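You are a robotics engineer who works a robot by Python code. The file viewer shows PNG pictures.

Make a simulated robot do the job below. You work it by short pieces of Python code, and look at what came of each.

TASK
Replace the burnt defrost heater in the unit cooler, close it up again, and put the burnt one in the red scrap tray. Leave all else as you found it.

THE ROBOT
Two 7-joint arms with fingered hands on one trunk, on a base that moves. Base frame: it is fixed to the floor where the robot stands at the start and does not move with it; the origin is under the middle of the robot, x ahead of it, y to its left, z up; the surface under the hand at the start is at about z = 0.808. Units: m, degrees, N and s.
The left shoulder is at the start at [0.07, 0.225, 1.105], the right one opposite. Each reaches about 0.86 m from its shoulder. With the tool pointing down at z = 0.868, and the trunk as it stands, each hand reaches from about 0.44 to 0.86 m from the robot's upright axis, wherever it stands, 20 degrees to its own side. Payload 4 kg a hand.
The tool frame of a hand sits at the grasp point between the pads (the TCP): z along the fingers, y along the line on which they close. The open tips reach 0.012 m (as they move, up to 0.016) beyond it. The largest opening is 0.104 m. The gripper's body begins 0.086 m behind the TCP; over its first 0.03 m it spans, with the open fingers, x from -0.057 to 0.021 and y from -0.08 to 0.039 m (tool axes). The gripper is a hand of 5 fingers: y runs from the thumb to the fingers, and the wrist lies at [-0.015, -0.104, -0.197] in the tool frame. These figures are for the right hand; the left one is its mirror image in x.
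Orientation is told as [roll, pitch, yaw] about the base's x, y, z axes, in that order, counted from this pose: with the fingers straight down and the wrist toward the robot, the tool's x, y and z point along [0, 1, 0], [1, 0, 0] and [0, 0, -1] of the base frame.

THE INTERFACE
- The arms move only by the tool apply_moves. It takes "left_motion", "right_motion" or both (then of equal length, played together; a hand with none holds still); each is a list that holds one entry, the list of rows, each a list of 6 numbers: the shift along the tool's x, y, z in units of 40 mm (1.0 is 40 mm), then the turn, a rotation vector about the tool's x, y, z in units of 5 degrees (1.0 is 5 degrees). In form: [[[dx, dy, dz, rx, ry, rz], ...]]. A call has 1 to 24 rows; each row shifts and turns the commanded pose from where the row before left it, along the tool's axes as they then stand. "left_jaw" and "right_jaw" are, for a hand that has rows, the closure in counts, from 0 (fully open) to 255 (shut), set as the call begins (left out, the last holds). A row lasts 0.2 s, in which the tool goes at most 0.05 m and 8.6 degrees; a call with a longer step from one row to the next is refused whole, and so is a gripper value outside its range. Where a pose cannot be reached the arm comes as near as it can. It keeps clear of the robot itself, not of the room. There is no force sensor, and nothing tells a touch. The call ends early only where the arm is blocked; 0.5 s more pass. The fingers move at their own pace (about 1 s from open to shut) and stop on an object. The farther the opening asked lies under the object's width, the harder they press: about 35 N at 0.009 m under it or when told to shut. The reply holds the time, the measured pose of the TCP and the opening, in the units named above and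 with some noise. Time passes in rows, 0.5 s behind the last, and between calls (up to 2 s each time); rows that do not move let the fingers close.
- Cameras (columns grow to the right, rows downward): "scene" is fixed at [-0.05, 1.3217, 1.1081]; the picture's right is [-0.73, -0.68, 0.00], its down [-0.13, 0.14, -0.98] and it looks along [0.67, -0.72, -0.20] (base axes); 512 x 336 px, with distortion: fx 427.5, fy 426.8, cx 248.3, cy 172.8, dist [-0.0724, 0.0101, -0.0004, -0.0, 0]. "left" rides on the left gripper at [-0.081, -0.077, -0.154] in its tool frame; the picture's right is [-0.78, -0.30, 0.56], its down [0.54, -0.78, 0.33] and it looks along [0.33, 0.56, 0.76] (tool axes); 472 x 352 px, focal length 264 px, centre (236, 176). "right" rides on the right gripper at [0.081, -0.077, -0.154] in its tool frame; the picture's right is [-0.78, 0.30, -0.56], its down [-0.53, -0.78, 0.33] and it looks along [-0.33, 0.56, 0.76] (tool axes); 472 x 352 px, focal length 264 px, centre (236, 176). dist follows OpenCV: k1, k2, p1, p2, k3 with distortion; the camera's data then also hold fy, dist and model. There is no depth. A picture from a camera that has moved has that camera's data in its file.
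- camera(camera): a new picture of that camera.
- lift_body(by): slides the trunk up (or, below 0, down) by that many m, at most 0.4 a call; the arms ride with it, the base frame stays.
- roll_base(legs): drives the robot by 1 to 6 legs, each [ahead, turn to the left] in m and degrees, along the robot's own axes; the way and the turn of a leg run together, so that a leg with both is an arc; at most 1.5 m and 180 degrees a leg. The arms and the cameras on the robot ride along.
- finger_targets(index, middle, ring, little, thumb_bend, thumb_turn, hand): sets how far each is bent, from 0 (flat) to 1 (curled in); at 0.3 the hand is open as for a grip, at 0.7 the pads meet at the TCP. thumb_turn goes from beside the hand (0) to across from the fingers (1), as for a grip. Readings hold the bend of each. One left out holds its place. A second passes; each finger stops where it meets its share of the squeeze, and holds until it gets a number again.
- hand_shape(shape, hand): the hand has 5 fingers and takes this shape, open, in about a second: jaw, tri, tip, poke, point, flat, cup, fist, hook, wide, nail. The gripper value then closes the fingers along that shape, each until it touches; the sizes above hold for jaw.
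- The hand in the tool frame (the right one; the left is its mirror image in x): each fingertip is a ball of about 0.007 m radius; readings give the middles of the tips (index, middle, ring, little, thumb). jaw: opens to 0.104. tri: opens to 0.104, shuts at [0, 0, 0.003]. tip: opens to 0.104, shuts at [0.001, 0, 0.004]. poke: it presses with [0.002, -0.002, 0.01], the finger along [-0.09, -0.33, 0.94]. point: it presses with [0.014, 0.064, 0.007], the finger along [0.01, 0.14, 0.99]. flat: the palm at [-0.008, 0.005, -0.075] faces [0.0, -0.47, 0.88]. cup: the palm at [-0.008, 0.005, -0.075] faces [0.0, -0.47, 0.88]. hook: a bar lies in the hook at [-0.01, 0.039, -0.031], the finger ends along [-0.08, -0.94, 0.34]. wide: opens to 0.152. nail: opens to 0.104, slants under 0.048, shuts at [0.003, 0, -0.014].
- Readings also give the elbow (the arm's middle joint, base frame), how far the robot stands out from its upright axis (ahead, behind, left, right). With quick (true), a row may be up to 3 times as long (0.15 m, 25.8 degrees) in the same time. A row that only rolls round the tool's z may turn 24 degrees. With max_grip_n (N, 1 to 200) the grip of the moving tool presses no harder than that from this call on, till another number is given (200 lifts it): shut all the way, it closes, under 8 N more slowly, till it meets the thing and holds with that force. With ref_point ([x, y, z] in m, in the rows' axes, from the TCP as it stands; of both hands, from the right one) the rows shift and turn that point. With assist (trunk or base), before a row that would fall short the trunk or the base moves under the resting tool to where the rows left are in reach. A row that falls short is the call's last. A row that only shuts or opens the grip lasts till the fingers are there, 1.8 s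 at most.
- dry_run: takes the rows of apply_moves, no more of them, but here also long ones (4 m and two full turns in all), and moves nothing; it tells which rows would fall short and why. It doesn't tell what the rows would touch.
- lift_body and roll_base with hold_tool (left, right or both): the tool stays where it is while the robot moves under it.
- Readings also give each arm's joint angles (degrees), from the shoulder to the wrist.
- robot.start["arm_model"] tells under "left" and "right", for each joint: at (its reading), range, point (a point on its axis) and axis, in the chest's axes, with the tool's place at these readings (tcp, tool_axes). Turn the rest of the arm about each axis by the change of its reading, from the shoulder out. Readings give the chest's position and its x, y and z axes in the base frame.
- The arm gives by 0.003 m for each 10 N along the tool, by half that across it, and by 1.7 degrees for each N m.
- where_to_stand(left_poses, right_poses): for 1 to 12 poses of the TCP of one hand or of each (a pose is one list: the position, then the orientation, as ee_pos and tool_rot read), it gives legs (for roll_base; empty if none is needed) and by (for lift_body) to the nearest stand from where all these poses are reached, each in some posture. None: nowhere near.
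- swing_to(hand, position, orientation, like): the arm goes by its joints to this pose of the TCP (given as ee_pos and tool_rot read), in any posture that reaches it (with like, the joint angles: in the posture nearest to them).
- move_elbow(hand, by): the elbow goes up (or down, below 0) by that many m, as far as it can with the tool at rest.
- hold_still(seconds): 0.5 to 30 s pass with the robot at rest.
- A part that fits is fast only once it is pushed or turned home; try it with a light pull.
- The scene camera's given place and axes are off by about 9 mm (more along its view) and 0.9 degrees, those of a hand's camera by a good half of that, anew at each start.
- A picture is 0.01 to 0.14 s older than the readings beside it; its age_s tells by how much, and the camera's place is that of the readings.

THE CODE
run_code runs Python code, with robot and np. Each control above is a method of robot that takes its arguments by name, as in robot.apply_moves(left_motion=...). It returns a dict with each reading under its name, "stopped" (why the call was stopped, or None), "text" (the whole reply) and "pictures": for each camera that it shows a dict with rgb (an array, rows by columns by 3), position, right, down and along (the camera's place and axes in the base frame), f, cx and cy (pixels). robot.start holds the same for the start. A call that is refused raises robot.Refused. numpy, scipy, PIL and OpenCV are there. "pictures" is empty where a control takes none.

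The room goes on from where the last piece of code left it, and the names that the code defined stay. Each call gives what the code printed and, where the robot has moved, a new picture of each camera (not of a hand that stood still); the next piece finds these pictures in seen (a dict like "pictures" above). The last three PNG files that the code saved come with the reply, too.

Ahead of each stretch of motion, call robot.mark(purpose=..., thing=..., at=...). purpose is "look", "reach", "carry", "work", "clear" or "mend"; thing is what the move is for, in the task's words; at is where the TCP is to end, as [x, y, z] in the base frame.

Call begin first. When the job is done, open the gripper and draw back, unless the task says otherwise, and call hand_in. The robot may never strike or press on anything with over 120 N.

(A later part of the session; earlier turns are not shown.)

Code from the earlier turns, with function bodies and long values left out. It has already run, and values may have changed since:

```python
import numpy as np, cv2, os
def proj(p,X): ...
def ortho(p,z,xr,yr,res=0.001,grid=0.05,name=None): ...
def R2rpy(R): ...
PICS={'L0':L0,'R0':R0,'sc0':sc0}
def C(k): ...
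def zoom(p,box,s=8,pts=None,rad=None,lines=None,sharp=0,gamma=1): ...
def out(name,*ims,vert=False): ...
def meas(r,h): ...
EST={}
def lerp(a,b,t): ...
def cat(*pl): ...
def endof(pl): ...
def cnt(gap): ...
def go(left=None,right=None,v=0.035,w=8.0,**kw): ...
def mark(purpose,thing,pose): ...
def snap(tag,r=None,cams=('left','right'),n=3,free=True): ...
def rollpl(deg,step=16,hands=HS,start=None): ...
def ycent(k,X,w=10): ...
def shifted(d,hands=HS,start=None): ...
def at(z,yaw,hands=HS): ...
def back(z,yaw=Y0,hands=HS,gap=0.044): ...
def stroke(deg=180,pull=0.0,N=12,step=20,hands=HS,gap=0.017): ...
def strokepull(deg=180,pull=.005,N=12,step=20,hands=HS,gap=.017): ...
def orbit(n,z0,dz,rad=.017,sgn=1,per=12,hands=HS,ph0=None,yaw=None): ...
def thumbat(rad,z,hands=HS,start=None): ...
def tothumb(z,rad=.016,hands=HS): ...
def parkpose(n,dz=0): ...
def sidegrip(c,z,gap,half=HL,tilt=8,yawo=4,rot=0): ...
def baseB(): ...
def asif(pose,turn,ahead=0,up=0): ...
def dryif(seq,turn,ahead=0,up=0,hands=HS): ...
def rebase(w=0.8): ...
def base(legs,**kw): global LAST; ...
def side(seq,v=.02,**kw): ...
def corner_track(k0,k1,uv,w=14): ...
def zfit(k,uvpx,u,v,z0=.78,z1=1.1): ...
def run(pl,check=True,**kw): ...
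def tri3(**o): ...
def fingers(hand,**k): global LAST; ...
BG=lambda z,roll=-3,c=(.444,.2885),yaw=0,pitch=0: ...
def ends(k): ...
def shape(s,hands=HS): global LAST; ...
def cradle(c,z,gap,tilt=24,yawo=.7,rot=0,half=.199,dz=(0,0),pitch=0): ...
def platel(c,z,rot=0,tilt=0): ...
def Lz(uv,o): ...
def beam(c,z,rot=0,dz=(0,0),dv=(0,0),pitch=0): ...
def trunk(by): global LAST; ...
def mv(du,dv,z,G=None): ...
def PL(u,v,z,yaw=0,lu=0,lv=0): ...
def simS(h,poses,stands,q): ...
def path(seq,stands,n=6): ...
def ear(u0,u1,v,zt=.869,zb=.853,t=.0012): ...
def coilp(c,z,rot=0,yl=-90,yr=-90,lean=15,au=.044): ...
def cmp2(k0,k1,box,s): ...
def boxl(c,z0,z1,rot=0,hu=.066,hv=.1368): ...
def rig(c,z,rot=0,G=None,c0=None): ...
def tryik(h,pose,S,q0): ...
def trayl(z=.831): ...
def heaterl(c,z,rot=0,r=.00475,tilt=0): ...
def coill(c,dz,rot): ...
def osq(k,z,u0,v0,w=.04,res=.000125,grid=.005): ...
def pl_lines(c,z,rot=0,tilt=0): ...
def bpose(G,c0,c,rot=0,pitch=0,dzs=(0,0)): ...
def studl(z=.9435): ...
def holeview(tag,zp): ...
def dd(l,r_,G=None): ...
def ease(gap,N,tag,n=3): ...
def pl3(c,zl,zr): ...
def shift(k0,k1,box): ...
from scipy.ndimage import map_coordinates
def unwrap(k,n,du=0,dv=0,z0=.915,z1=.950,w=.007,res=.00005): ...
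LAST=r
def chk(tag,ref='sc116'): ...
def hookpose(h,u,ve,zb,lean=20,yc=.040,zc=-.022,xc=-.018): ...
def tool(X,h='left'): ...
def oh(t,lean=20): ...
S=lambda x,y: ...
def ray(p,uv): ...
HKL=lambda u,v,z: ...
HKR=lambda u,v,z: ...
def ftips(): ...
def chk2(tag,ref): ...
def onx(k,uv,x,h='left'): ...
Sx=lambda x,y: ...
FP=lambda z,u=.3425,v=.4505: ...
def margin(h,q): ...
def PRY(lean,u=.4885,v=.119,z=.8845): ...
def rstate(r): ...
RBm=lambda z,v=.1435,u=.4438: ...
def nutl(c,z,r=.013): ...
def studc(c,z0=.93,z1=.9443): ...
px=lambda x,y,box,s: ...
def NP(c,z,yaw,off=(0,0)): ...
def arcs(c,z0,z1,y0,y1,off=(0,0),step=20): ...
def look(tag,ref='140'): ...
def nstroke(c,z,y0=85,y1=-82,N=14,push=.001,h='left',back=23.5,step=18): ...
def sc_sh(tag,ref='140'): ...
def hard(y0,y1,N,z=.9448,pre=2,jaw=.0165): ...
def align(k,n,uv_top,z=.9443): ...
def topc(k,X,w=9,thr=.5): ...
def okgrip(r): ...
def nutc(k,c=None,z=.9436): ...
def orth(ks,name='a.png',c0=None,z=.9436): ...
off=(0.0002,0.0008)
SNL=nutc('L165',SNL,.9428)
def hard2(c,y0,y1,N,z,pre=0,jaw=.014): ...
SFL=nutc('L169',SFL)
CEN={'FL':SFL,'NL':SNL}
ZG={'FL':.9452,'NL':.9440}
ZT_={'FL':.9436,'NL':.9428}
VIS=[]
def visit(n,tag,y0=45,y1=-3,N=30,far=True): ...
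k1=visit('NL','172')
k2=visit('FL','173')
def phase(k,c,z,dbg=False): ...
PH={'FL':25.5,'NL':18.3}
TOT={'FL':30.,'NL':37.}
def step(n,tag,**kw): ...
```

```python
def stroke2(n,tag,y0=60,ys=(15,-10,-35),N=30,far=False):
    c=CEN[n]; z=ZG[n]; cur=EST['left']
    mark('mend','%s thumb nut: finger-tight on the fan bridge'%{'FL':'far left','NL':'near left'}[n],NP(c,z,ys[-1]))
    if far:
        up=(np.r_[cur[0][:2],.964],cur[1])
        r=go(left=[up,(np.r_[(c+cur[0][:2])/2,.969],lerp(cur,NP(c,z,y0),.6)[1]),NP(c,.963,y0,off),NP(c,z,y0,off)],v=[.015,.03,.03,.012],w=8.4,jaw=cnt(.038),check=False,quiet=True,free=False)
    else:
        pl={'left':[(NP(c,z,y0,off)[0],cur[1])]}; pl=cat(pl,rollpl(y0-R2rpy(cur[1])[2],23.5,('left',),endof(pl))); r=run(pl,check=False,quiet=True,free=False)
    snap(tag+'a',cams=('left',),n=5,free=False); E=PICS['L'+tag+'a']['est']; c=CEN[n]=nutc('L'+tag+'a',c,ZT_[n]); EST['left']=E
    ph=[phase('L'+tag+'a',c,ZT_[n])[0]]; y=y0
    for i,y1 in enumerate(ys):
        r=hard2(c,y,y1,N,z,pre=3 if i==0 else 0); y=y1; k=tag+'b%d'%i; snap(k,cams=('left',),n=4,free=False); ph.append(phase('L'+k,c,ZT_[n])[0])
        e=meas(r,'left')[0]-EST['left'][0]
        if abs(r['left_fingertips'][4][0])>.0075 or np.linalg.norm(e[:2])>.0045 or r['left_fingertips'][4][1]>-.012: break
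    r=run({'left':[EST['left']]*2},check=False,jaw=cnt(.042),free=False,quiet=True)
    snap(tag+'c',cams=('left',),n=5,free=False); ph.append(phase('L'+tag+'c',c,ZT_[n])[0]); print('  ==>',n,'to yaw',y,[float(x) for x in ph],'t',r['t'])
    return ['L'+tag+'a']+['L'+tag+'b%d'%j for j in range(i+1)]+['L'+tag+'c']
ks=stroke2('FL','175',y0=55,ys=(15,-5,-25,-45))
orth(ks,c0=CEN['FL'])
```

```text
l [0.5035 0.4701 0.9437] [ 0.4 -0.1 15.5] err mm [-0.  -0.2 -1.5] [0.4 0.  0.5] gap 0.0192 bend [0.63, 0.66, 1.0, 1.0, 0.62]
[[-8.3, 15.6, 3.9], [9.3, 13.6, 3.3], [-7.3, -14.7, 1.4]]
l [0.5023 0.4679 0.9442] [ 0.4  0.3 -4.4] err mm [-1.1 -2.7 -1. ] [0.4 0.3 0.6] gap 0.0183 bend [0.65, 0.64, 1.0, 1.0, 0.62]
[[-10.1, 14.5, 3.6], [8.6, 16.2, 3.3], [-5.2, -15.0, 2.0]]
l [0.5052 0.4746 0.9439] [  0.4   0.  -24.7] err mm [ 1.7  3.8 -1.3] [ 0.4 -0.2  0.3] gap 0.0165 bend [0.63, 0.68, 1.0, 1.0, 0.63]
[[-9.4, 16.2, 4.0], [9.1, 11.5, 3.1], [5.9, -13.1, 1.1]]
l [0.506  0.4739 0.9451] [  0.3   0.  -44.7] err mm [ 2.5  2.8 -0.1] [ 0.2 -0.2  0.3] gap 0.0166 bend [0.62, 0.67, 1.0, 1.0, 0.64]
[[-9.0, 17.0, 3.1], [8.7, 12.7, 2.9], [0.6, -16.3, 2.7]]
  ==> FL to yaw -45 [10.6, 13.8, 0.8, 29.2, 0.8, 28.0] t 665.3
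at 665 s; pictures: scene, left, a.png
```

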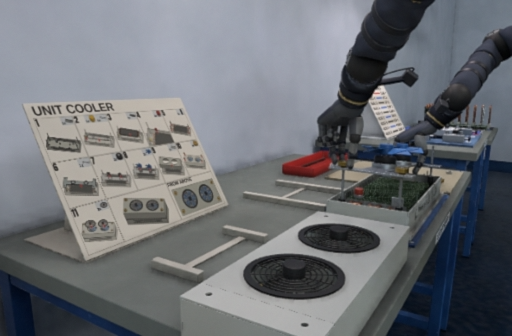

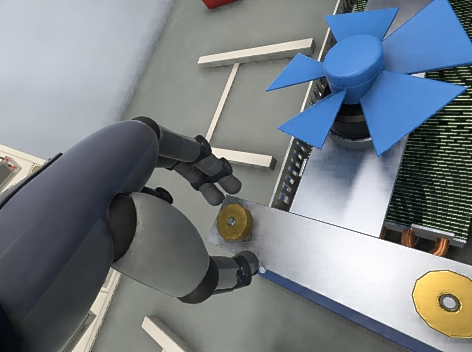

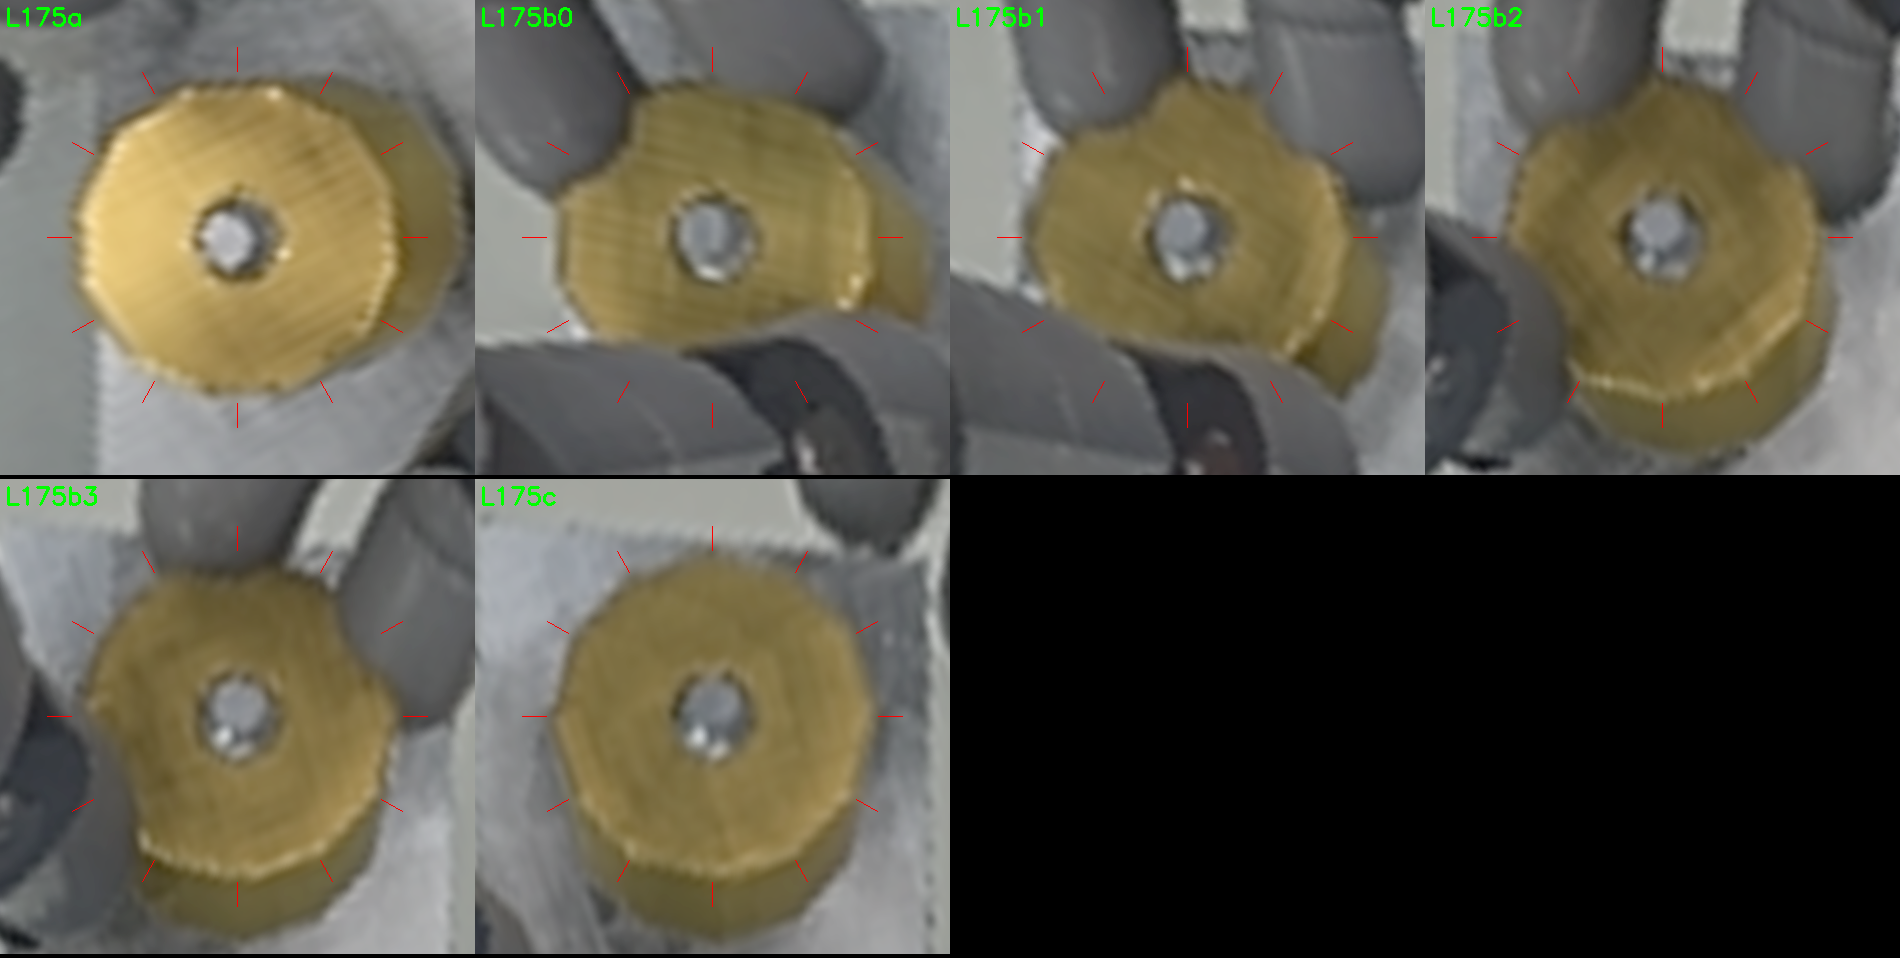

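```python
TOT={'FL':63.,'NL':37.}; HIST=[]; NT_=[176]
def stk(n,far,y0=50,y1=-10,N=30):
    tag=str(NT_[0]); NT_[0]+=1; c=CEN[n]; z=ZG[n]; cur=EST['left']
    mark('mend','%s thumb nut: draw the fan bridge down, finger-tight'%{'FL':'far left','NL':'near left'}[n],NP(c,z,y1))
    if far:
        up=(np.r_[cur[0][:2],.963],cur[1])
        r=go(left=[up,(np.r_[(c+cur[0][:2])/2,.968],lerp(cur,NP(c,z,y0),.6)[1]),NP(c,.962,y0,off),NP(c,z,y0,off)],v=[.018,.035,.035,.014],w=8.4,check=False,quiet=True,free=False)
    else:
        pl={'left':[(NP(c,z,y0,off)[0],cur[1])]}; pl=cat(pl,rollpl(y0-R2rpy(cur[1])[2],23.5,('left',),endof(pl))); r=run(pl,check=False,quiet=True,free=False)
    snap(tag+'a',cams=('left',),n=4,free=False); E=PICS['L'+tag+'a']['est']; c=CEN[n]=.4*c+.6*nutc('L'+tag+'a',c,ZT_[n]); EST['left']=lerp(EST['left'],E,.6)
    a=phase('L'+tag+'a',c,ZT_[n])[0]
    pl={'left':[NP(c,z,y0,off)]*2+arcs(c,z,z,y0,y1,off,step=8.4)}
    r=run(pl,check=False,jaw=cnt(.014),max_grip_n=N,free=False,quiet=True); e=meas(r,'left')[0]-EST['left'][0]; th=r['left_fingertips'][4][0]
    ye=R2rpy(meas(r,'left')[1])[2]-y1
    r=run({'left':[EST['left']]*2},check=False,jaw=cnt(.040),free=False,quiet=True)
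    snap(tag+'c',cams=('left',),n=4,free=False); b=phase('L'+tag+'c',c,ZT_[n])[0]; d=(b-a+4)%30-4; TOT[n]+=d; HIST.append((n,tag,d))
    er=meas(r,'right')[0]-EST['right'][0]
    print(tag,n,'ph %.0f->%.0f adv %.0f total %.0f'%(a,b,d,TOT[n]),'| thumb %.1f'%(th*1000),'err',np.round(e*1000,1),'yawerr %.1f'%ye,'| right',np.round(er*1000,1),'t',r['t'])
    return np.linalg.norm(e[:2])<.0075
for n,far in (('NL',True),('NL',False),('FL',True),('FL',False)):
    if not stk(n,far,y0=47 if n=='NL' else 50,y1=-13 if n=='NL' else -10): break
snap('179',cams=('right','scene'),n=6,free=False)
out('c.png',*[unwrap(k,'NR',z0=.886,z1=.948,res=.00005) for k in ('R148','R171','R179')])
```

```text
176 NL ph 19->2 adv 13 total 50 | thumb -4.8 err [-0.6  3.2 -1.7] yawerr 0.6 | right [ 2.   4.5 -3.3] t 673.1
177 NL ph 3->16 adv 13 total 63 | thumb -10.6 err [-0.5 -0.1  0.2] yawerr 0.6 | right [ 2.   4.5 -3.4] t 679.0
178 FL ph 28->3 adv 5 total 68 | thumb -7.1 err [ 0.6 -2.4 -0.1] yawerr -0.1 | right [ 2.1  4.5 -3.5] t 685.8
179 FL ph 3->27 adv 24 total 92 | thumb -4.1 err [-1.   3.7 -2.3] yawerr 1.0 | right [ 2.   4.5 -3.6] t 691.8
at 692 s; pictures: scene, left, c.png
```

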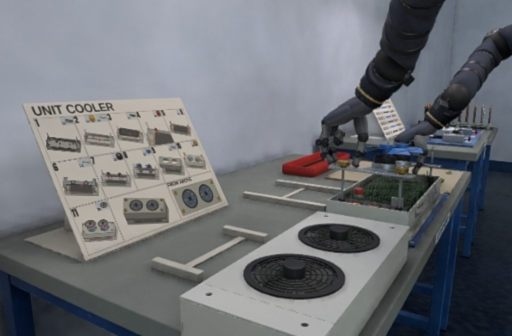

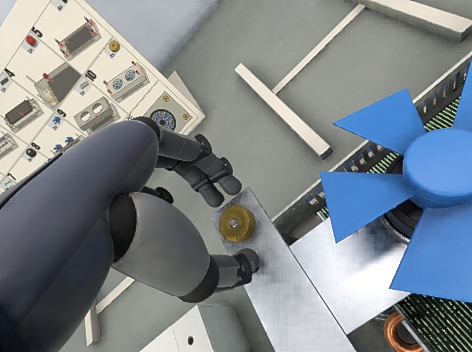

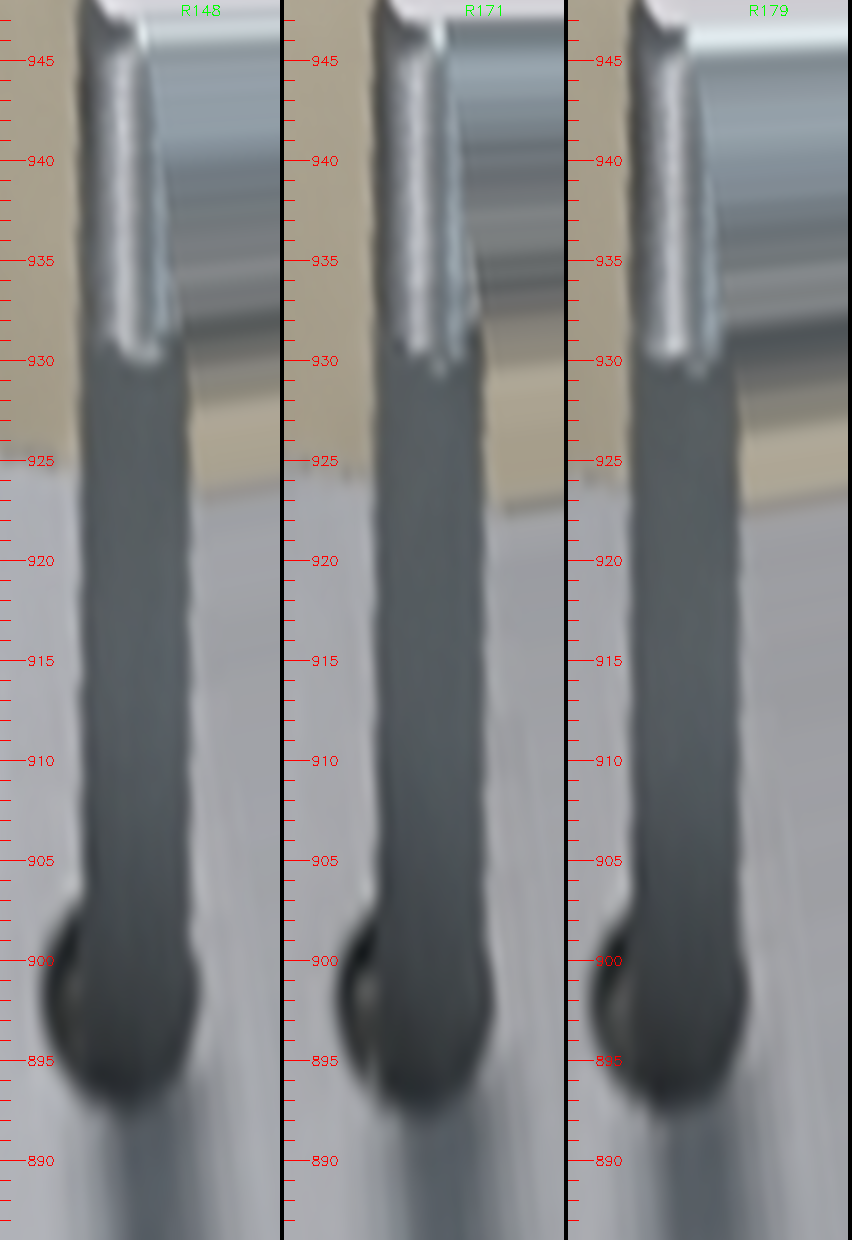

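```python
for n,far in (('FL',False),('FL',False),('NL',True),('NL',False),('NL',False),('FL',True)):
    if not stk(n,far,y0=45,y1=-13): break
ks=[t for n,t,d in HIST if n=='FL']
ims=[]
for k in ('L149','L169','L%sa'%ks[-1]):
    c=nutc(k,CEN['FL']); im=ortho(C(k),.9305,(c[0]-.03,c[0]+.03),(c[1]-.03,c[1]+.03),res=.0001,grid=0)[:600,:600]; ims.append(im)
out('a.png',*ims)
```

```text
180 FL ph 26->0 adv 4 total 96 | thumb -4.4 err [-0.6  3.5 -0. ] yawerr 0.4 | right [ 2.   4.5 -3.6] t 697.3
181 FL ph 30->0 adv 0 total 97 | thumb 8.7 err [4.4 4.3 3.2] yawerr -0.1 | right [ 2.   4.5 -3.7] t 702.6
182 NL ph 15->18 adv 2 total 65 | thumb -7.9 err [ 1.2 -0.5 -0.5] yawerr 0.3 | right [ 1.9  4.2 -5.3] t 709.4
183 NL ph 18->9 adv 21 total 86 | thumb -5.3 err [ 0.1  2.5 -0.5] yawerr 0.7 | right [ 1.9  4.3 -5.3] t 714.7
184 NL ph 8->10 adv 2 total 88 | thumb 4.5 err [ 1.7  3.6 -0.6] yawerr 0.4 | right [ 2.1  4.3 -5.4] t 720.5
185 FL ph 30->10 adv 11 total 108 | thumb -1.2 err [ 0.5  3.5 -0.4] yawerr 0.6 | right [ 2.1  4.3 -5.4] t 727.3
at 727 s; pictures: scene, a.png
```

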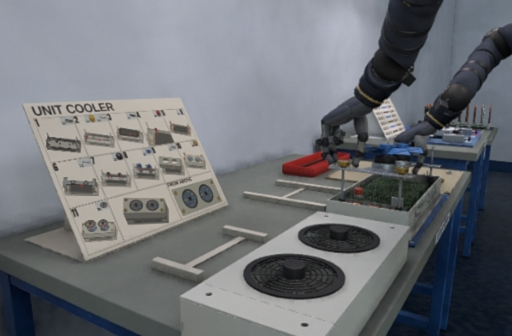

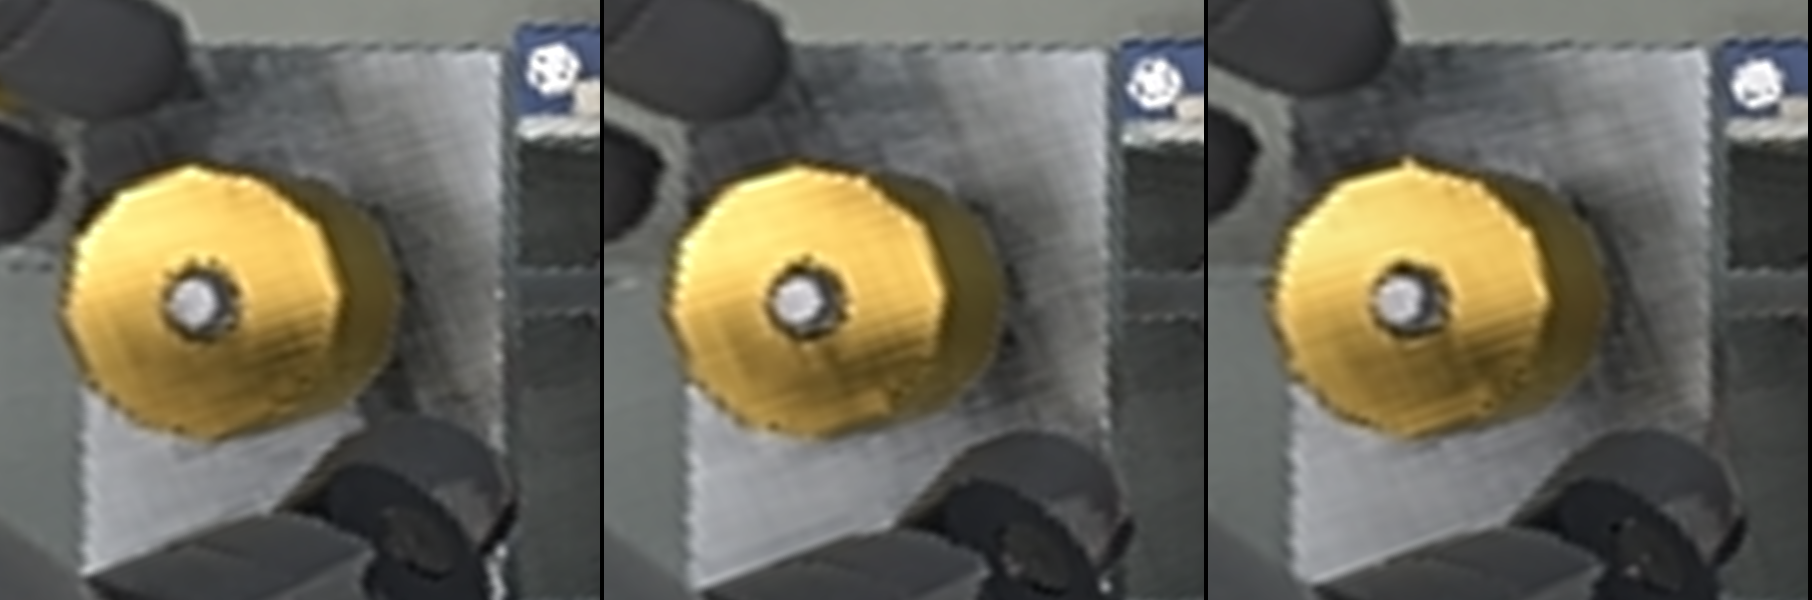

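```python
PICS['sc186']=None; snap('186',cams=('scene',),n=16,free=False)
def vedge(k,x0,x1,yf,h=2.5,ch=lambda s:s.mean(-1)):
    im=PICS[k]['rgb'].astype(float); xs=np.arange(x0,x1+1); t=np.arange(-h,h+.01,.1)
    prof=np.mean([ch(np.stack([map_coordinates(im[...,j],[yf(x)+t,x+0*t],order=3) for j in range(3)],-1)) for x in xs],0)
    g=np.abs(np.gradient(prof)); g=np.clip(g-.4*g.max(),0,None); return (g*t).sum()/g.sum()
bar=lambda x:150+(405+(x*20+10-325*20-420)*(450-405)/(850-420))/20-.5
for k in ('sc135','sc138','sc140','sc141','sc143','sc145','sc148','sc154','sc164','sc167','sc168','sc171','sc179','sc186'):
    rim=lambda x:125+(790+(x*10+5-3000-520)*(855-790)/(1000-520))/10-.5
    a=vedge(k,348,362,bar); b=vedge(k,352,385,rim); print(k,'bar %.3f rim %.3f diff %.3f'%(a,b,a-b))
im=zoom(C('sc186'),(320,150,420,215),18,gamma=.7)
for x in range(348,363): cv2.circle(im,(int((x-320+.5)*18),int((bar(x)-150+.5)*18)),2,(255,0,0),-1)
for x in range(352,386): cv2.circle(im,(int((x-320+.5)*18),int((rim(x)-150+.5)*18)),2,(255,0,0),-1)
out('a.png',im)
```

```text
sc135 bar 0.005 rim -0.371 diff 0.376
sc138 bar 0.069 rim -0.742 diff 0.811
sc140 bar 0.280 rim -0.735 diff 1.015
sc141 bar 0.260 rim -0.729 diff 0.990
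sc143 bar 0.298 rim -0.727 diff 1.025
sc145 bar 0.259 rim -0.750 diff 1.009
sc148 bar 0.368 rim -0.575 diff 0.943
sc154 bar 0.452 rim -0.688 diff 1.140
sc164 bar 0.318 rim -0.819 diff 1.137
sc167 bar 0.449 rim -0.754 diff 1.203
sc168 bar 0.428 rim -0.695 diff 1.123
sc171 bar 0.509 rim -0.782 diff 1.291
sc179 bar 0.600 rim -0.774 diff 1.374
sc186 bar 0.626 rim -0.758 diff 1.384
at 727 s; pictures: a.png
```

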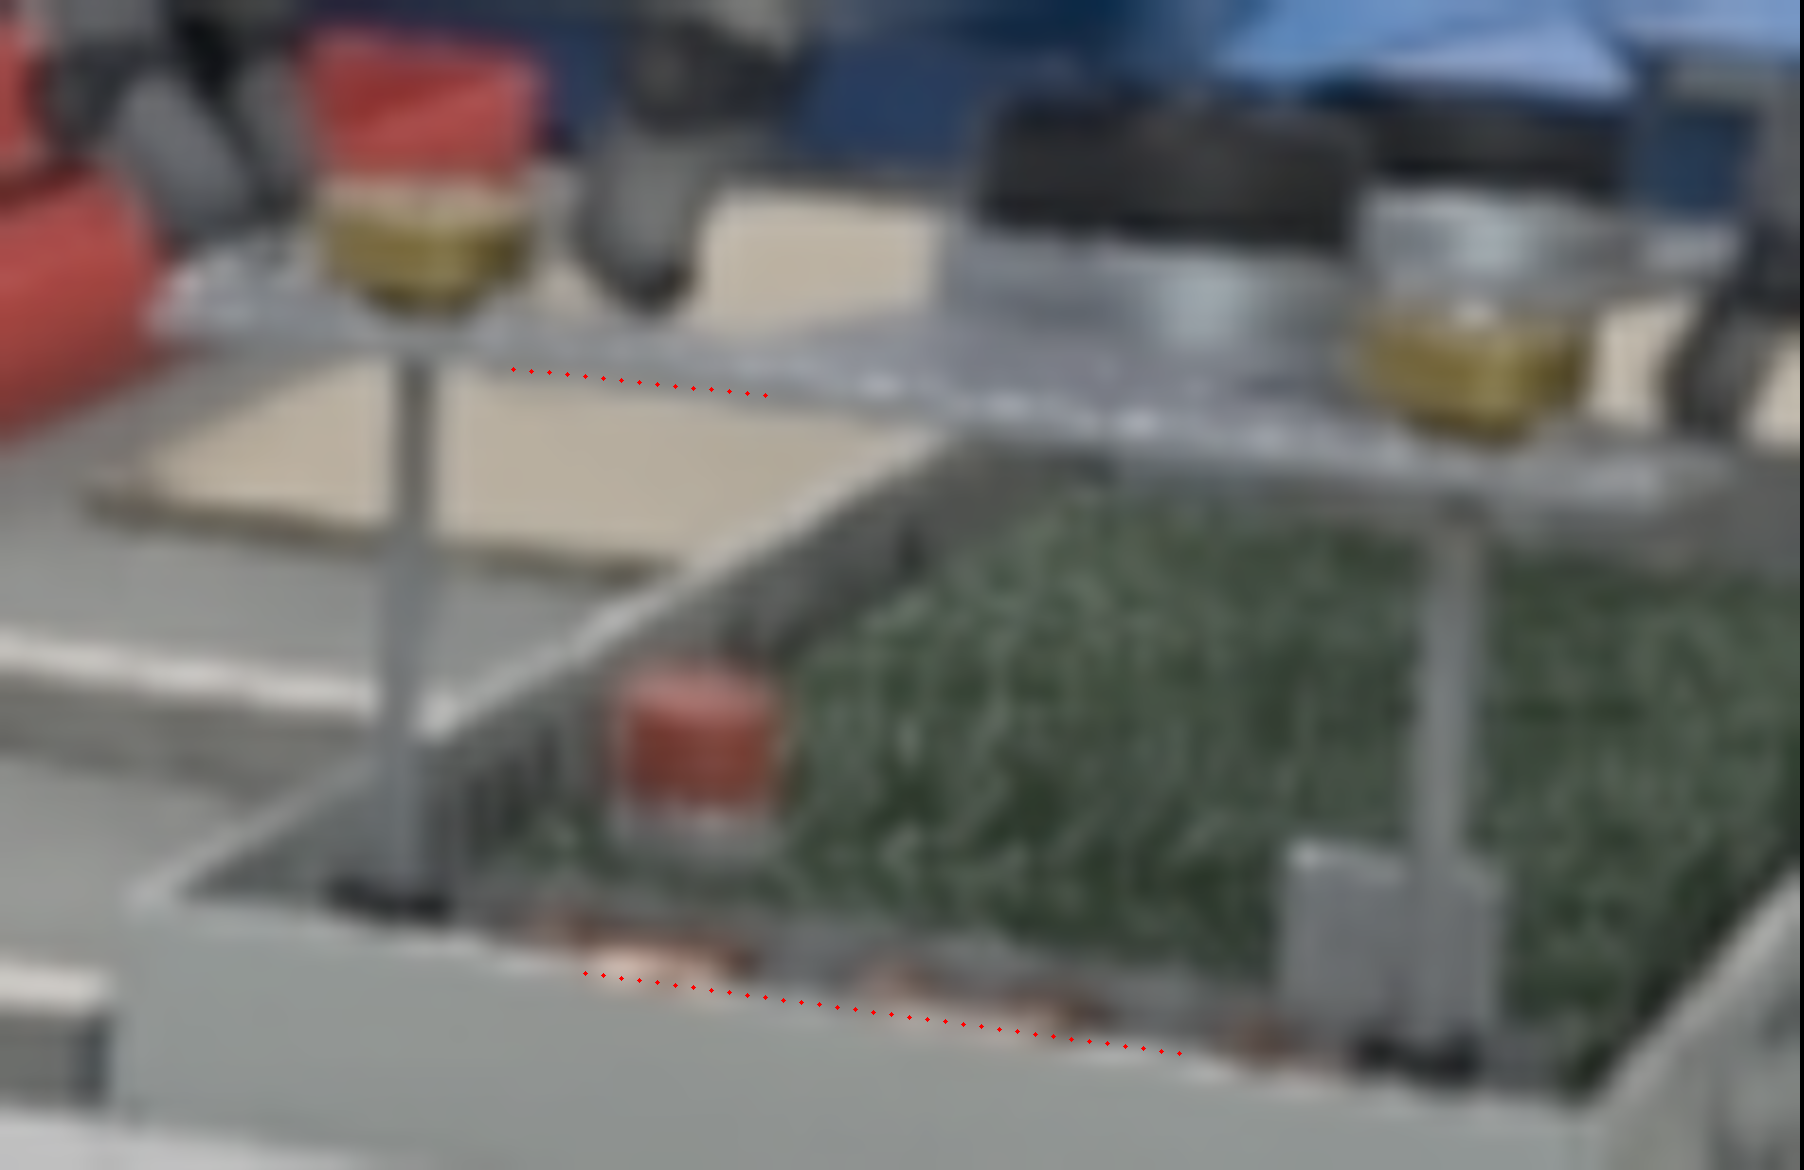

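```python
mark('mend','fan bridge: hold its low end',RBm(.8785,.1335))
r=go(right=RBm(.8785,.1330,.4445),v=.003,free=False)
ZG={'FL':.9440,'NL':.9430}; JW=[.011]
def stk(n,far,y0=45,y1=-13,N=35):
    tag=str(NT_[0]); NT_[0]+=1; c=CEN[n]; z=ZG[n]; cur=EST['left']
    mark('mend','%s thumb nut: draw the fan bridge down, finger-tight'%{'FL':'far left','NL':'near left'}[n],NP(c,z,y1))
    if far:
        up=(np.r_[cur[0][:2],.963],cur[1])
        r=go(left=[up,(np.r_[(c+cur[0][:2])/2,.968],lerp(cur,NP(c,z,y0),.6)[1]),NP(c,.962,y0,off),NP(c,z,y0,off)],v=[.018,.035,.035,.014],w=8.4,check=False,quiet=True,free=False)
    else:
        pl={'left':[(NP(c,z,y0,off)[0],cur[1])]}; pl=cat(pl,rollpl(y0-R2rpy(cur[1])[2],23.5,('left',),endof(pl))); r=run(pl,check=False,quiet=True,free=False)
    snap(tag+'a',cams=('left',),n=4,free=False); E=PICS['L'+tag+'a']['est']; c=CEN[n]=.4*c+.6*nutc('L'+tag+'a',c,ZT_[n]); EST['left']=lerp(EST['left'],E,.6)
    a=phase('L'+tag+'a',c,ZT_[n])[0]
    pl={'left':[NP(c,z,y0,off)]*2+arcs(c,z,z,y0,y1,off,step=8.4)}
    r=run(pl,check=False,jaw=cnt(JW[0]),max_grip_n=N,free=False,quiet=True); e=meas(r,'left')[0]-EST['left'][0]; th=r['left_fingertips'][4][0]; gp=r['left_finger_gap']
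    ye=R2rpy(meas(r,'left')[1])[2]-y1
    r=run({'left':[EST['left']]*2},check=False,jaw=cnt(.040),free=False,quiet=True)
    snap(tag+'c',cams=('left',),n=4,free=False); b=phase('L'+tag+'c',c,ZT_[n])[0]; d=(b-a+4)%30-4; TOT[n]+=d; HIST.append((n,tag,d))
    er=meas(r,'right')[0]-EST['right'][0]
    print(tag,n,'ph %.0f->%.0f adv %.0f total %.0f'%(a,b,d,TOT[n]),'| thumb %.1f gap %.1f'%(th*1000,gp*1000),'err',np.round(e*1000,1),'yawerr %.1f'%ye,'| right',np.round(er*1000,1),'t',r['t'])
    return np.linalg.norm(e[:2])<.0075
NT_[0]=187
for i in range(3):
    if not stk('FL',False,y0=45,y1=-5): break
```

```text
r [0.4448 0.1372 0.8772] [ 4.1 -0.2  0.1] err mm [ 0.3  4.2 -1.3] [ 0.1 -0.2  0.1] gap 0.0373 bend [0.61, 1.0, 1.0, 1.0, 0.54]
187 FL ph 10->4 adv 24 total 131 | thumb -10.3 gap 14.0 err [ 0.8  4.8 -0.8] yawerr 0.8 | right [ 0.1  4.2 -1.6] t 734.0
188 FL ph 4->9 adv 6 total 137 | thumb -4.6 gap 14.2 err [ 2.3  2.2 -0.7] yawerr 0.5 | right [ 0.2  4.3 -1.8] t 739.3
189 FL ph 9->9 adv -1 total 136 | thumb 8.6 gap 11.4 err [ 3.3  7.2 -0.2] yawerr 0.6 | right [ 0.3  5.3 -2.1] t 744.2
at 744 s; pictures: scene, left
```

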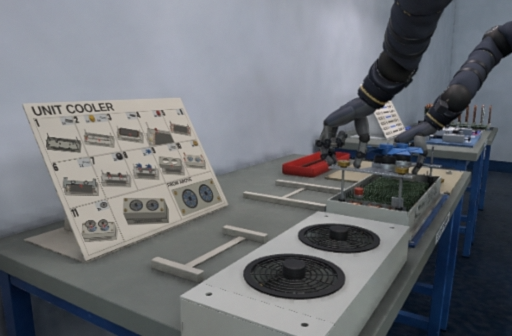

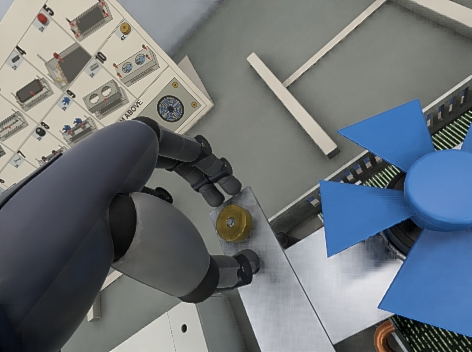

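```python
JW=[.013]
def stk(n,far,y0=45,N=35,first=38,more=4,ds=16):
    tag=str(NT_[0]); NT_[0]+=1; c=CEN[n]; z=ZG[n]; cur=EST['left']
    mark('mend','%s thumb nut: draw the fan bridge down, finger-tight'%{'FL':'far left','NL':'near left'}[n],NP(c,z,y0-first))
    if far:
        up=(np.r_[cur[0][:2],.963],cur[1])
        r=go(left=[up,(np.r_[(c+cur[0][:2])/2,.968],lerp(cur,NP(c,z,y0),.6)[1]),NP(c,.962,y0,off),NP(c,z,y0,off)],v=[.018,.035,.035,.014],w=8.4,check=False,quiet=True,free=False)
    else:
        pl={'left':[(NP(c,z,y0,off)[0],cur[1])]}; pl=cat(pl,rollpl(y0-R2rpy(cur[1])[2],23.5,('left',),endof(pl))); r=run(pl,check=False,quiet=True,free=False)
    snap(tag+'a',cams=('left',),n=4,free=False); E=PICS['L'+tag+'a']['est']; c=CEN[n]=.4*c+.6*nutc('L'+tag+'a',c,ZT_[n]); EST['left']=lerp(EST['left'],E,.6)
    a=phase('L'+tag+'a',c,ZT_[n])[0]; y=y0; lg=[]; ymin=-22 if n=='NL' else -60
    for i in range(more+1):
        y1=max(y-(first if i==0 else ds),ymin)
        pl={'left':[NP(c,z,y0,off)]*(2 if i==0 else 0)+(arcs(c,z,z,y,y1,off,step=8.4) if i==0 else [NP(c,z,(y+y1)/2,off),NP(c,z,y1,off)])}
        r=run(pl,check=False,jaw=cnt(JW[0]) if i==0 else None,max_grip_n=N,free=False,quiet=True); y=y1
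        e=meas(r,'left')[0]-EST['left'][0]; th=r['left_fingertips'][4][0]*1000; ex=(EST['left'][1].T@e)[0]*1000
        k=tag+'b%d'%i; snap(k,cams=('left',),n=2,free=False); lg.append('[%d th%.0f ex%.0f ph%.0f]'%(y0-y,th,ex,phase('L'+k,c,ZT_[n])[0]))
        if th<-7.5 or th>1.5 or np.linalg.norm(e[:2])>.004 or y<=ymin: break
    r=run({'left':[EST['left']]*2},check=False,jaw=cnt(.040),free=False,quiet=True)
    snap(tag+'c',cams=('left',),n=4,free=False); b=phase('L'+tag+'c',c,ZT_[n])[0]; d=(b-a+4)%30-4; TOT[n]+=d; HIST.append((n,tag,d))
    er=meas(r,'right')[0]-EST['right'][0]
    print(tag,n,'ph %.0f'%a,*lg,'->%.0f adv %.0f total %.0f'%(b,d,TOT[n]),'| right',np.round(er*1000,1),'t',r['t'])
    return d
for n in ('NL','FL','NL','FL'): stk(n,True)
```

```text
190 NL ph 9 [38 th-5 ex8 ph12] ->12 adv 3 total 91 | right [ 0.2  5.7 -2. ] t 750.3
191 FL ph 9 [38 th-1 ex2 ph14] [54 th-3 ex2 ph16] [70 th8 ex6 ph29] ->0 adv 21 total 157 | right [-0.8  4.2 -2. ] t 757.7
192 NL ph 12 [38 th-1 ex13 ph30] ->12 adv 0 total 92 | right [-0.5  4.7 -2.3] t 763.8
193 FL ph 29 [38 th-6 ex3 ph1] [54 th-2 ex-3 ph20] [70 th-2 ex-4 ph29] ->26 adv -3 total 154 | right [-0.4  4.3 -2. ] t 772.1
at 772 s; pictures: scene, left
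```

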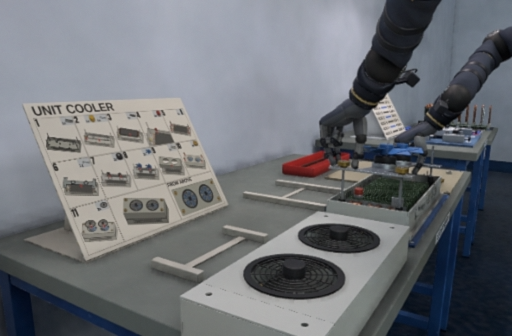

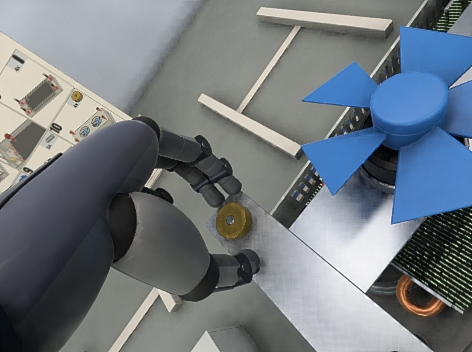

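```python
TOT['FL']+=30
ims=[]
for k in ('L190a','L190b0','L192a','L192b0','L191a','L191b2','L193a','L193b2'):
    im=zoom(C(k),(195,175,290,270),5,gamma=.7); cv2.putText(im,k,(5,25),0,.8,(0,255,0),2); ims.append(im)
    r_=PICS[k]['r']; print(k,np.round(PICS[k]['est'][0],4),np.round(R2rpy(PICS[k]['est'][1]),1),np.round(np.array(r_['left_fingertips'])[[0,1,4]]*1000,1).tolist(),r_['left_joint angles'])
out('a.png',np.hstack(ims[:4]),np.hstack(ims[4:]),vert=True); print(CEN)
snap('193',cams=('scene',),n=12,free=False); a=vedge('sc193',348,362,bar); b=vedge('sc193',352,385,rim); print(a,b,a-b)
```

```text
L190a [0.3847 0.4695 0.9433] [-0.1 -0.1 45. ] [[-8.5, 27.2, 4.4], [9.3, 26.8, 3.6], [1.0, -27.9, 2.4]] [78.7, 35.1, -108.4, 125.2, 43.5, -104.3, 139.5]
L190b0 [0.3814 0.4782 0.9418] [1.1 0.3 8.5] [[-10.0, 16.7, 3.4], [12.8, 19.3, 2.8], [-4.7, -15.4, 0.6]] [84.9, 46.7, -119.1, 132.3, 27.4, -79.9, 109.7]
L192a [0.3845 0.4701 0.9432] [ 0.1  0.1 45. ] [[-8.6, 27.3, 3.4], [9.1, 27.3, 4.0], [0.0, -28.4, 3.6]] [83.7, 34.9, -111.1, 126.4, 47.5, -102.7, 141.0]
L192b0 [0.387  0.4816 0.9418] [ 0.9 -0.6  8.2] [[-8.3, 10.1, 1.8], [10.6, 9.7, 2.4], [-0.8, 8.9, -7.1]] [89.1, 47.0, -121.2, 133.5, 28.8, -79.3, 110.3]
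L191a [0.503  0.4684 0.9443] [-0.   0.  44.9] [[-9.0, 27.2, 4.3], [9.2, 27.2, 4.0], [-1.0, -28.0, 3.2]] [83.8, 30.4, -108.2, 102.3, 48.1, -90.7, 124.8]
L191b2 [0.5048 0.4746 0.9427] [  0.    0.1 -24.7] [[-9.9, 17.8, 4.1], [8.7, 9.5, 1.9], [8.3, -11.6, 0.1]] [94.1, 46.6, -122.2, 107.2, 46.0, -36.4, 62.6]
L193a [0.5026 0.47   0.943 ] [ 0.1 -0.4 45.1] [[-8.9, 27.0, 3.6], [8.8, 26.8, 3.2], [0.2, -28.5, 3.6]] [87.2, 30.0, -110.8, 103.1, 50.6, -90.2, 126.1]
L193b2 [0.4993 0.4667 0.9432] [ -0.4  -0.  -25. ] [[-8.7, 12.4, 3.3], [11.6, 17.4, 2.5], [-2.2, -13.6, 2.2]] [99.1, 46.3, -125.0, 109.7, 48.4, -36.2, 63.7]
{'FL': array([0.5026, 0.47  ]), 'NL': array([0.3841, 0.47  ])}
0.5303250069679096 -0.7061311083847873 1.236456115352697
at 772 s; pictures: a.png
```

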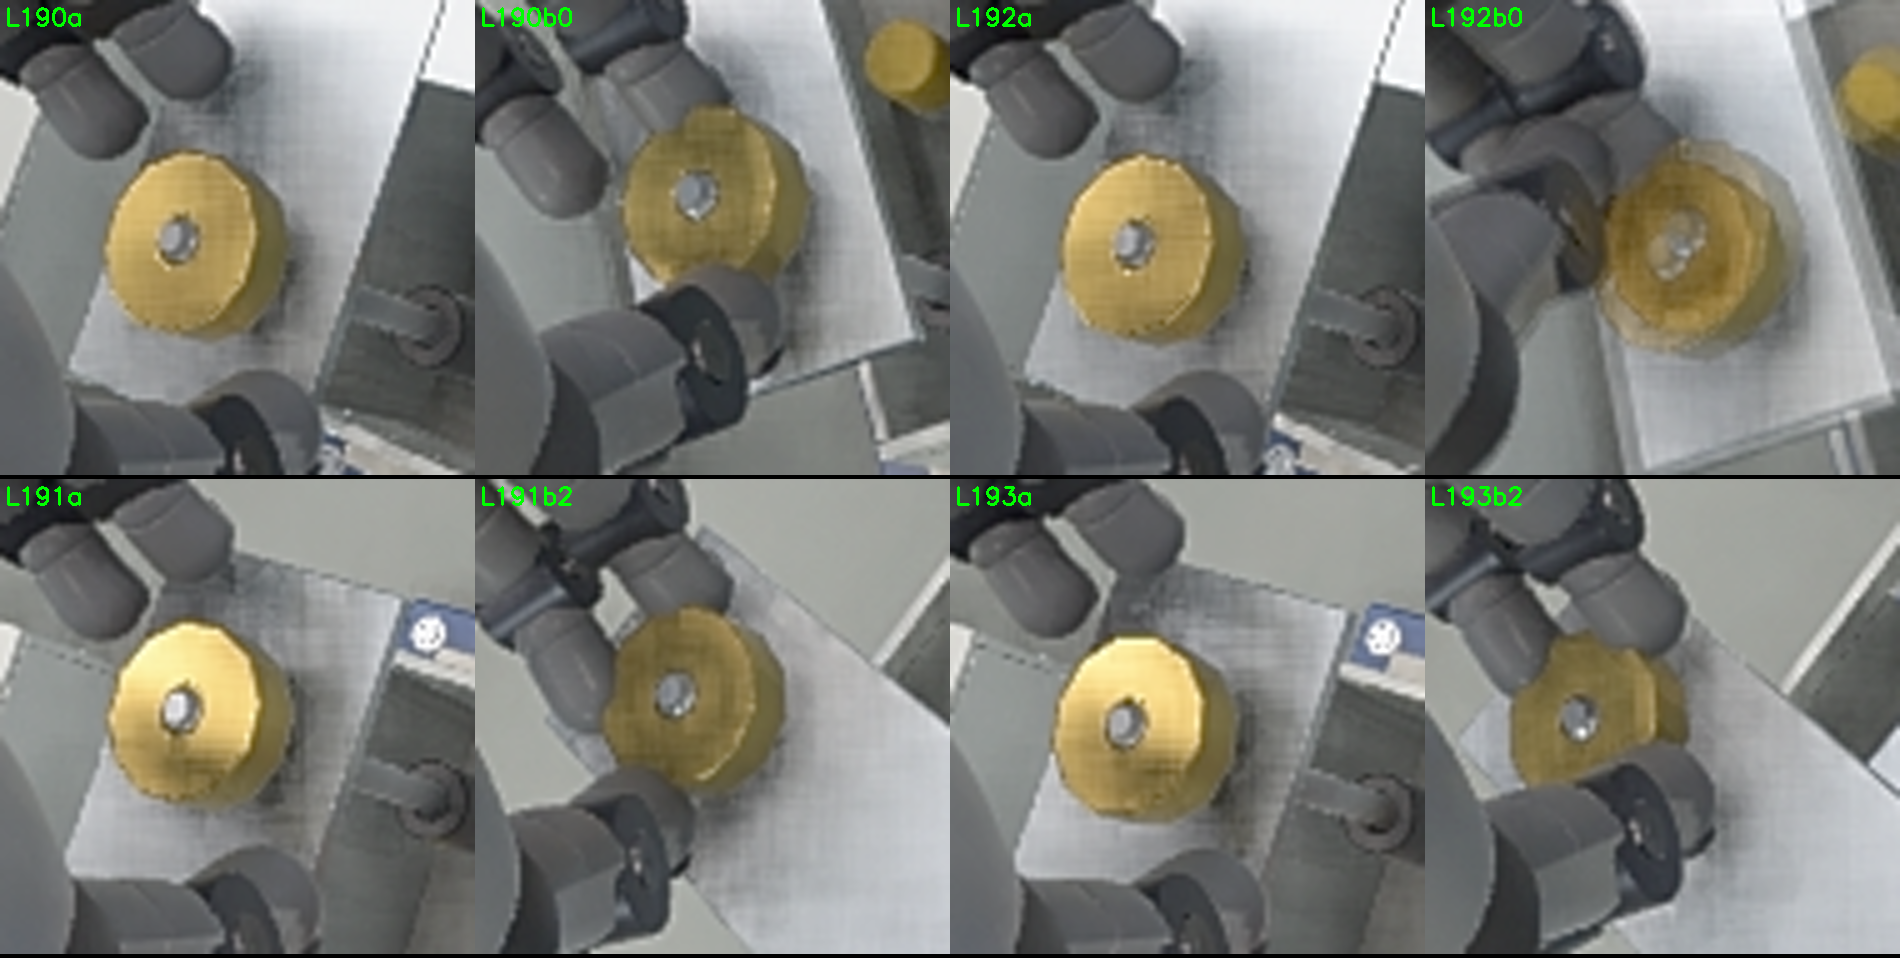

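```python
def prof_edge(k,pts_fn,t,ch=lambda s:s.mean(-1)):
    p=C(k); im=p['rgb'].astype(float); X=pts_fn(t); uv=proj(p,X.reshape(-1,3)); s=np.stack([map_coordinates(im[...,j],[uv[:,1],uv[:,0]],order=3) for j in range(3)],-1).reshape(*X.shape[:2],3)
    pr=ch(s).mean(0); g=np.abs(np.gradient(pr)); g=np.clip(g-.5*g.max(),0,None); return (g*t).sum()/g.sum()
def ringc(k,c,z):
    p=C(k); img=p['rgb'].astype(float); d=p['position'][:2]-c; b0=np.arctan2(d[1],d[0]); A=b0+np.radians(np.arange(0,360,2)); rr=np.arange(.0105,.0150,.00005); R_=[]
    for a in A:
        uv=proj(p,np.c_[c[0]+rr*np.cos(a),c[1]+rr*np.sin(a),np.full(len(rr),z)]); s=map_coordinates(img[...,:2].mean(2),[uv[:,1],uv[:,0]],order=3); g=np.clip(-np.gradient(s),0,None); g=np.clip(g-.5*g.max(),0,None); R_.append((g*rr).sum()/(g.sum()+1e-9))
    M=np.c_[np.ones(len(A)),np.cos(A),np.sin(A),np.cos(12*A),np.sin(12*A)]; x=np.linalg.lstsq(M,R_,rcond=None)[0]; return c+x[1:3]
def topcen(k,c,z):
    im=ortho(C(k),z,(c[0]-.004,c[0]+.004),(c[1]-.004,c[1]+.004),res=.00005,grid=0).astype(float)[:160,:160,2]; Y,X=np.mgrid[:160,:160]
    m=((X-80)**2+(Y-80)**2<64**2); w=np.clip(im-.5*(np.percentile(im[m],92)+np.percentile(im[m],35)),0,18)*m
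    return np.array([c[0]+.004-(w*Y).sum()/w.sum()*.00005,c[1]+.004-(w*X).sum()/w.sum()*.00005])
def gauge(k,n):
    z=ZT_[n]; c=ringc(k,nutc(k,CEN[n],z),z); s=topcen(k,c,z); zp={'FL':.9305,'NL':.9295}[n]; t=np.arange(-.003,.003,.00005)
    us=np.arange(.006,.018,.0005); inner=prof_edge(k,lambda t:np.array([[[c[0]+u,c[1]-.0205+x,zp-.0021] for x in t] for u in us]),t)
    us=np.arange(-.034,-.024,.0005); outer=prof_edge(k,lambda t:np.array([[[c[0]+u,c[1]+.0205+x,zp+.0021] for x in t] for u in us]),t) if n=='FL' else 0
    return (s[1]-c[1])*1000,inner*1000,outer*1000
for k in ('L149','L151_0','L154','L169','L173a','L174a','L180a','L181a','L185a','L187a','L188a','L189a','L191a','L193a'): print(k,np.round(gauge(k,'FL'),2))
for k in ('L165','L172a','L182a','L183a','L184a','L190a','L192a'): print(k,np.round(gauge(k,'NL'),2))
```

```text
L149 [ 0.73  1.66 -0.67]
L151_0 [ 0.77  1.52 -1.95]
L154 [ 0.57  1.24 -1.68]
L169 [ 0.75  1.49 -0.72]
L173a [ 0.78  1.47 -1.22]
L174a [ 0.8   1.51 -0.67]
L180a [ 0.96  1.62 -0.48]
L181a [ 0.81  1.56 -0.68]
L185a [ 0.98  1.59 -0.7 ]
L187a [ 0.87  1.4  -0.59]
L188a [ 0.79  1.57 -0.81]
L189a [ 0.87  1.58 -0.59]
L191a [ 0.94  1.5  -0.66]
L193a [ 0.73  1.65 -1.08]
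L165 [0.8  1.72 0.  ]
L172a [1.07 1.64 0.  ]
L182a [0.95 1.81 0.  ]
L183a [1.09 1.78 0.  ]
L184a [1.17 1.64 0.  ]
L190a [0.96 1.73 0.  ]
L192a [1.22 1.7  0.  ]
at 772 s; pictures: none, as the robot has not moved
```

```python
ZG={'FL':.9447,'NL':.9442}
def stk(n,far,y0=45,N=35,first=30,more=6,ds=16):
    tag=str(NT_[0]); NT_[0]+=1; c=CEN[n]; z=ZG[n]; cur=EST['left']
    mark('mend','%s thumb nut: draw the fan bridge down, finger-tight'%{'FL':'far left','NL':'near left'}[n],NP(c,z,y0-first))
    if far:
        up=(np.r_[cur[0][:2],.963],cur[1])
        r=go(left=[up,(np.r_[(c+cur[0][:2])/2,.968],lerp(cur,NP(c,z,y0),.6)[1]),NP(c,.962,y0,off),NP(c,z,y0,off)],v=[.018,.035,.035,.014],w=8.4,check=False,quiet=True,free=False)
    else:
        pl={'left':[(NP(c,z,y0,off)[0],cur[1])]}; pl=cat(pl,rollpl(y0-R2rpy(cur[1])[2],23.5,('left',),endof(pl))); r=run(pl,check=False,quiet=True,free=False)
    snap(tag+'a',cams=('left',),n=4,free=False); E=PICS['L'+tag+'a']['est']; c=CEN[n]=.4*c+.6*nutc('L'+tag+'a',c,ZT_[n]); EST['left']=lerp(EST['left'],E,.6)
    a=phase('L'+tag+'a',c,ZT_[n])[0]; y=y0; lg=[]; ymin=-22 if n=='NL' else -70; last=a; cum=0
    for i in range(more+1):
        y1=max(y-(first if i==0 else ds),ymin)
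        pl={'left':[NP(c,z,y0,off)]*(2 if i==0 else 0)+[NP(c,z,yy,off) for yy in np.linspace(y,y1,int(np.ceil((y-y1)/8.4))+1)[1:]]}
        r=run(pl,check=False,jaw=cnt(JW[0]) if i==0 else None,max_grip_n=N,free=False,quiet=True); y=y1
        e=meas(r,'left')[0]-EST['left'][0]; th=r['left_fingertips'][4][0]*1000; ex=(EST['left'][1].T@e)[0]*1000
        k=tag+'b%d'%i; snap(k,cams=('left',),n=2,free=False); p_=phase('L'+k,c,ZT_[n])[0]; cum+=(p_-last+5)%30-5; last=p_; lg.append('[%d th%.0f ex%.0f +%.0f]'%(y0-y,th,ex,cum))
        if th<-8 or th>2.5 or np.linalg.norm(e[:2])>.0045 or y<=ymin: break
    r=run({'left':[EST['left']]*2},check=False,jaw=cnt(.040),free=False,quiet=True)
    snap(tag+'c',cams=('left',),n=4,free=False); b=phase('L'+tag+'c',c,ZT_[n])[0]; d=cum+(b-last+15)%30-15; TOT[n]+=d; HIST.append((n,tag,d))
    er=meas(r,'right')[0]-EST['right'][0]
    print(tag,n,*lg,'adv %.0f total %.0f'%(d,TOT[n]),'| right',np.round(er*1000,1),'t',r['t'])
    return d,np.linalg.norm(e[:2])
for i in range(4):
    d,e=stk('FL',False)
    if e>.0075: break
```

```text
194 FL [30 th-7 ex-0 +2] [46 th-2 ex2 +8] [62 th-2 ex3 +16] [78 th11 ex4 +20] adv 21 total 205 | right [-0.6  4.6 -2. ] t 779.1
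195 FL [30 th-7 ex2 +1] [46 th-4 ex-3 +-1] [62 th-3 ex-9 +0] adv 3 total 208 | right [-0.   4.2 -2.1] t 785.8
at 786 s; pictures: scene, left
```

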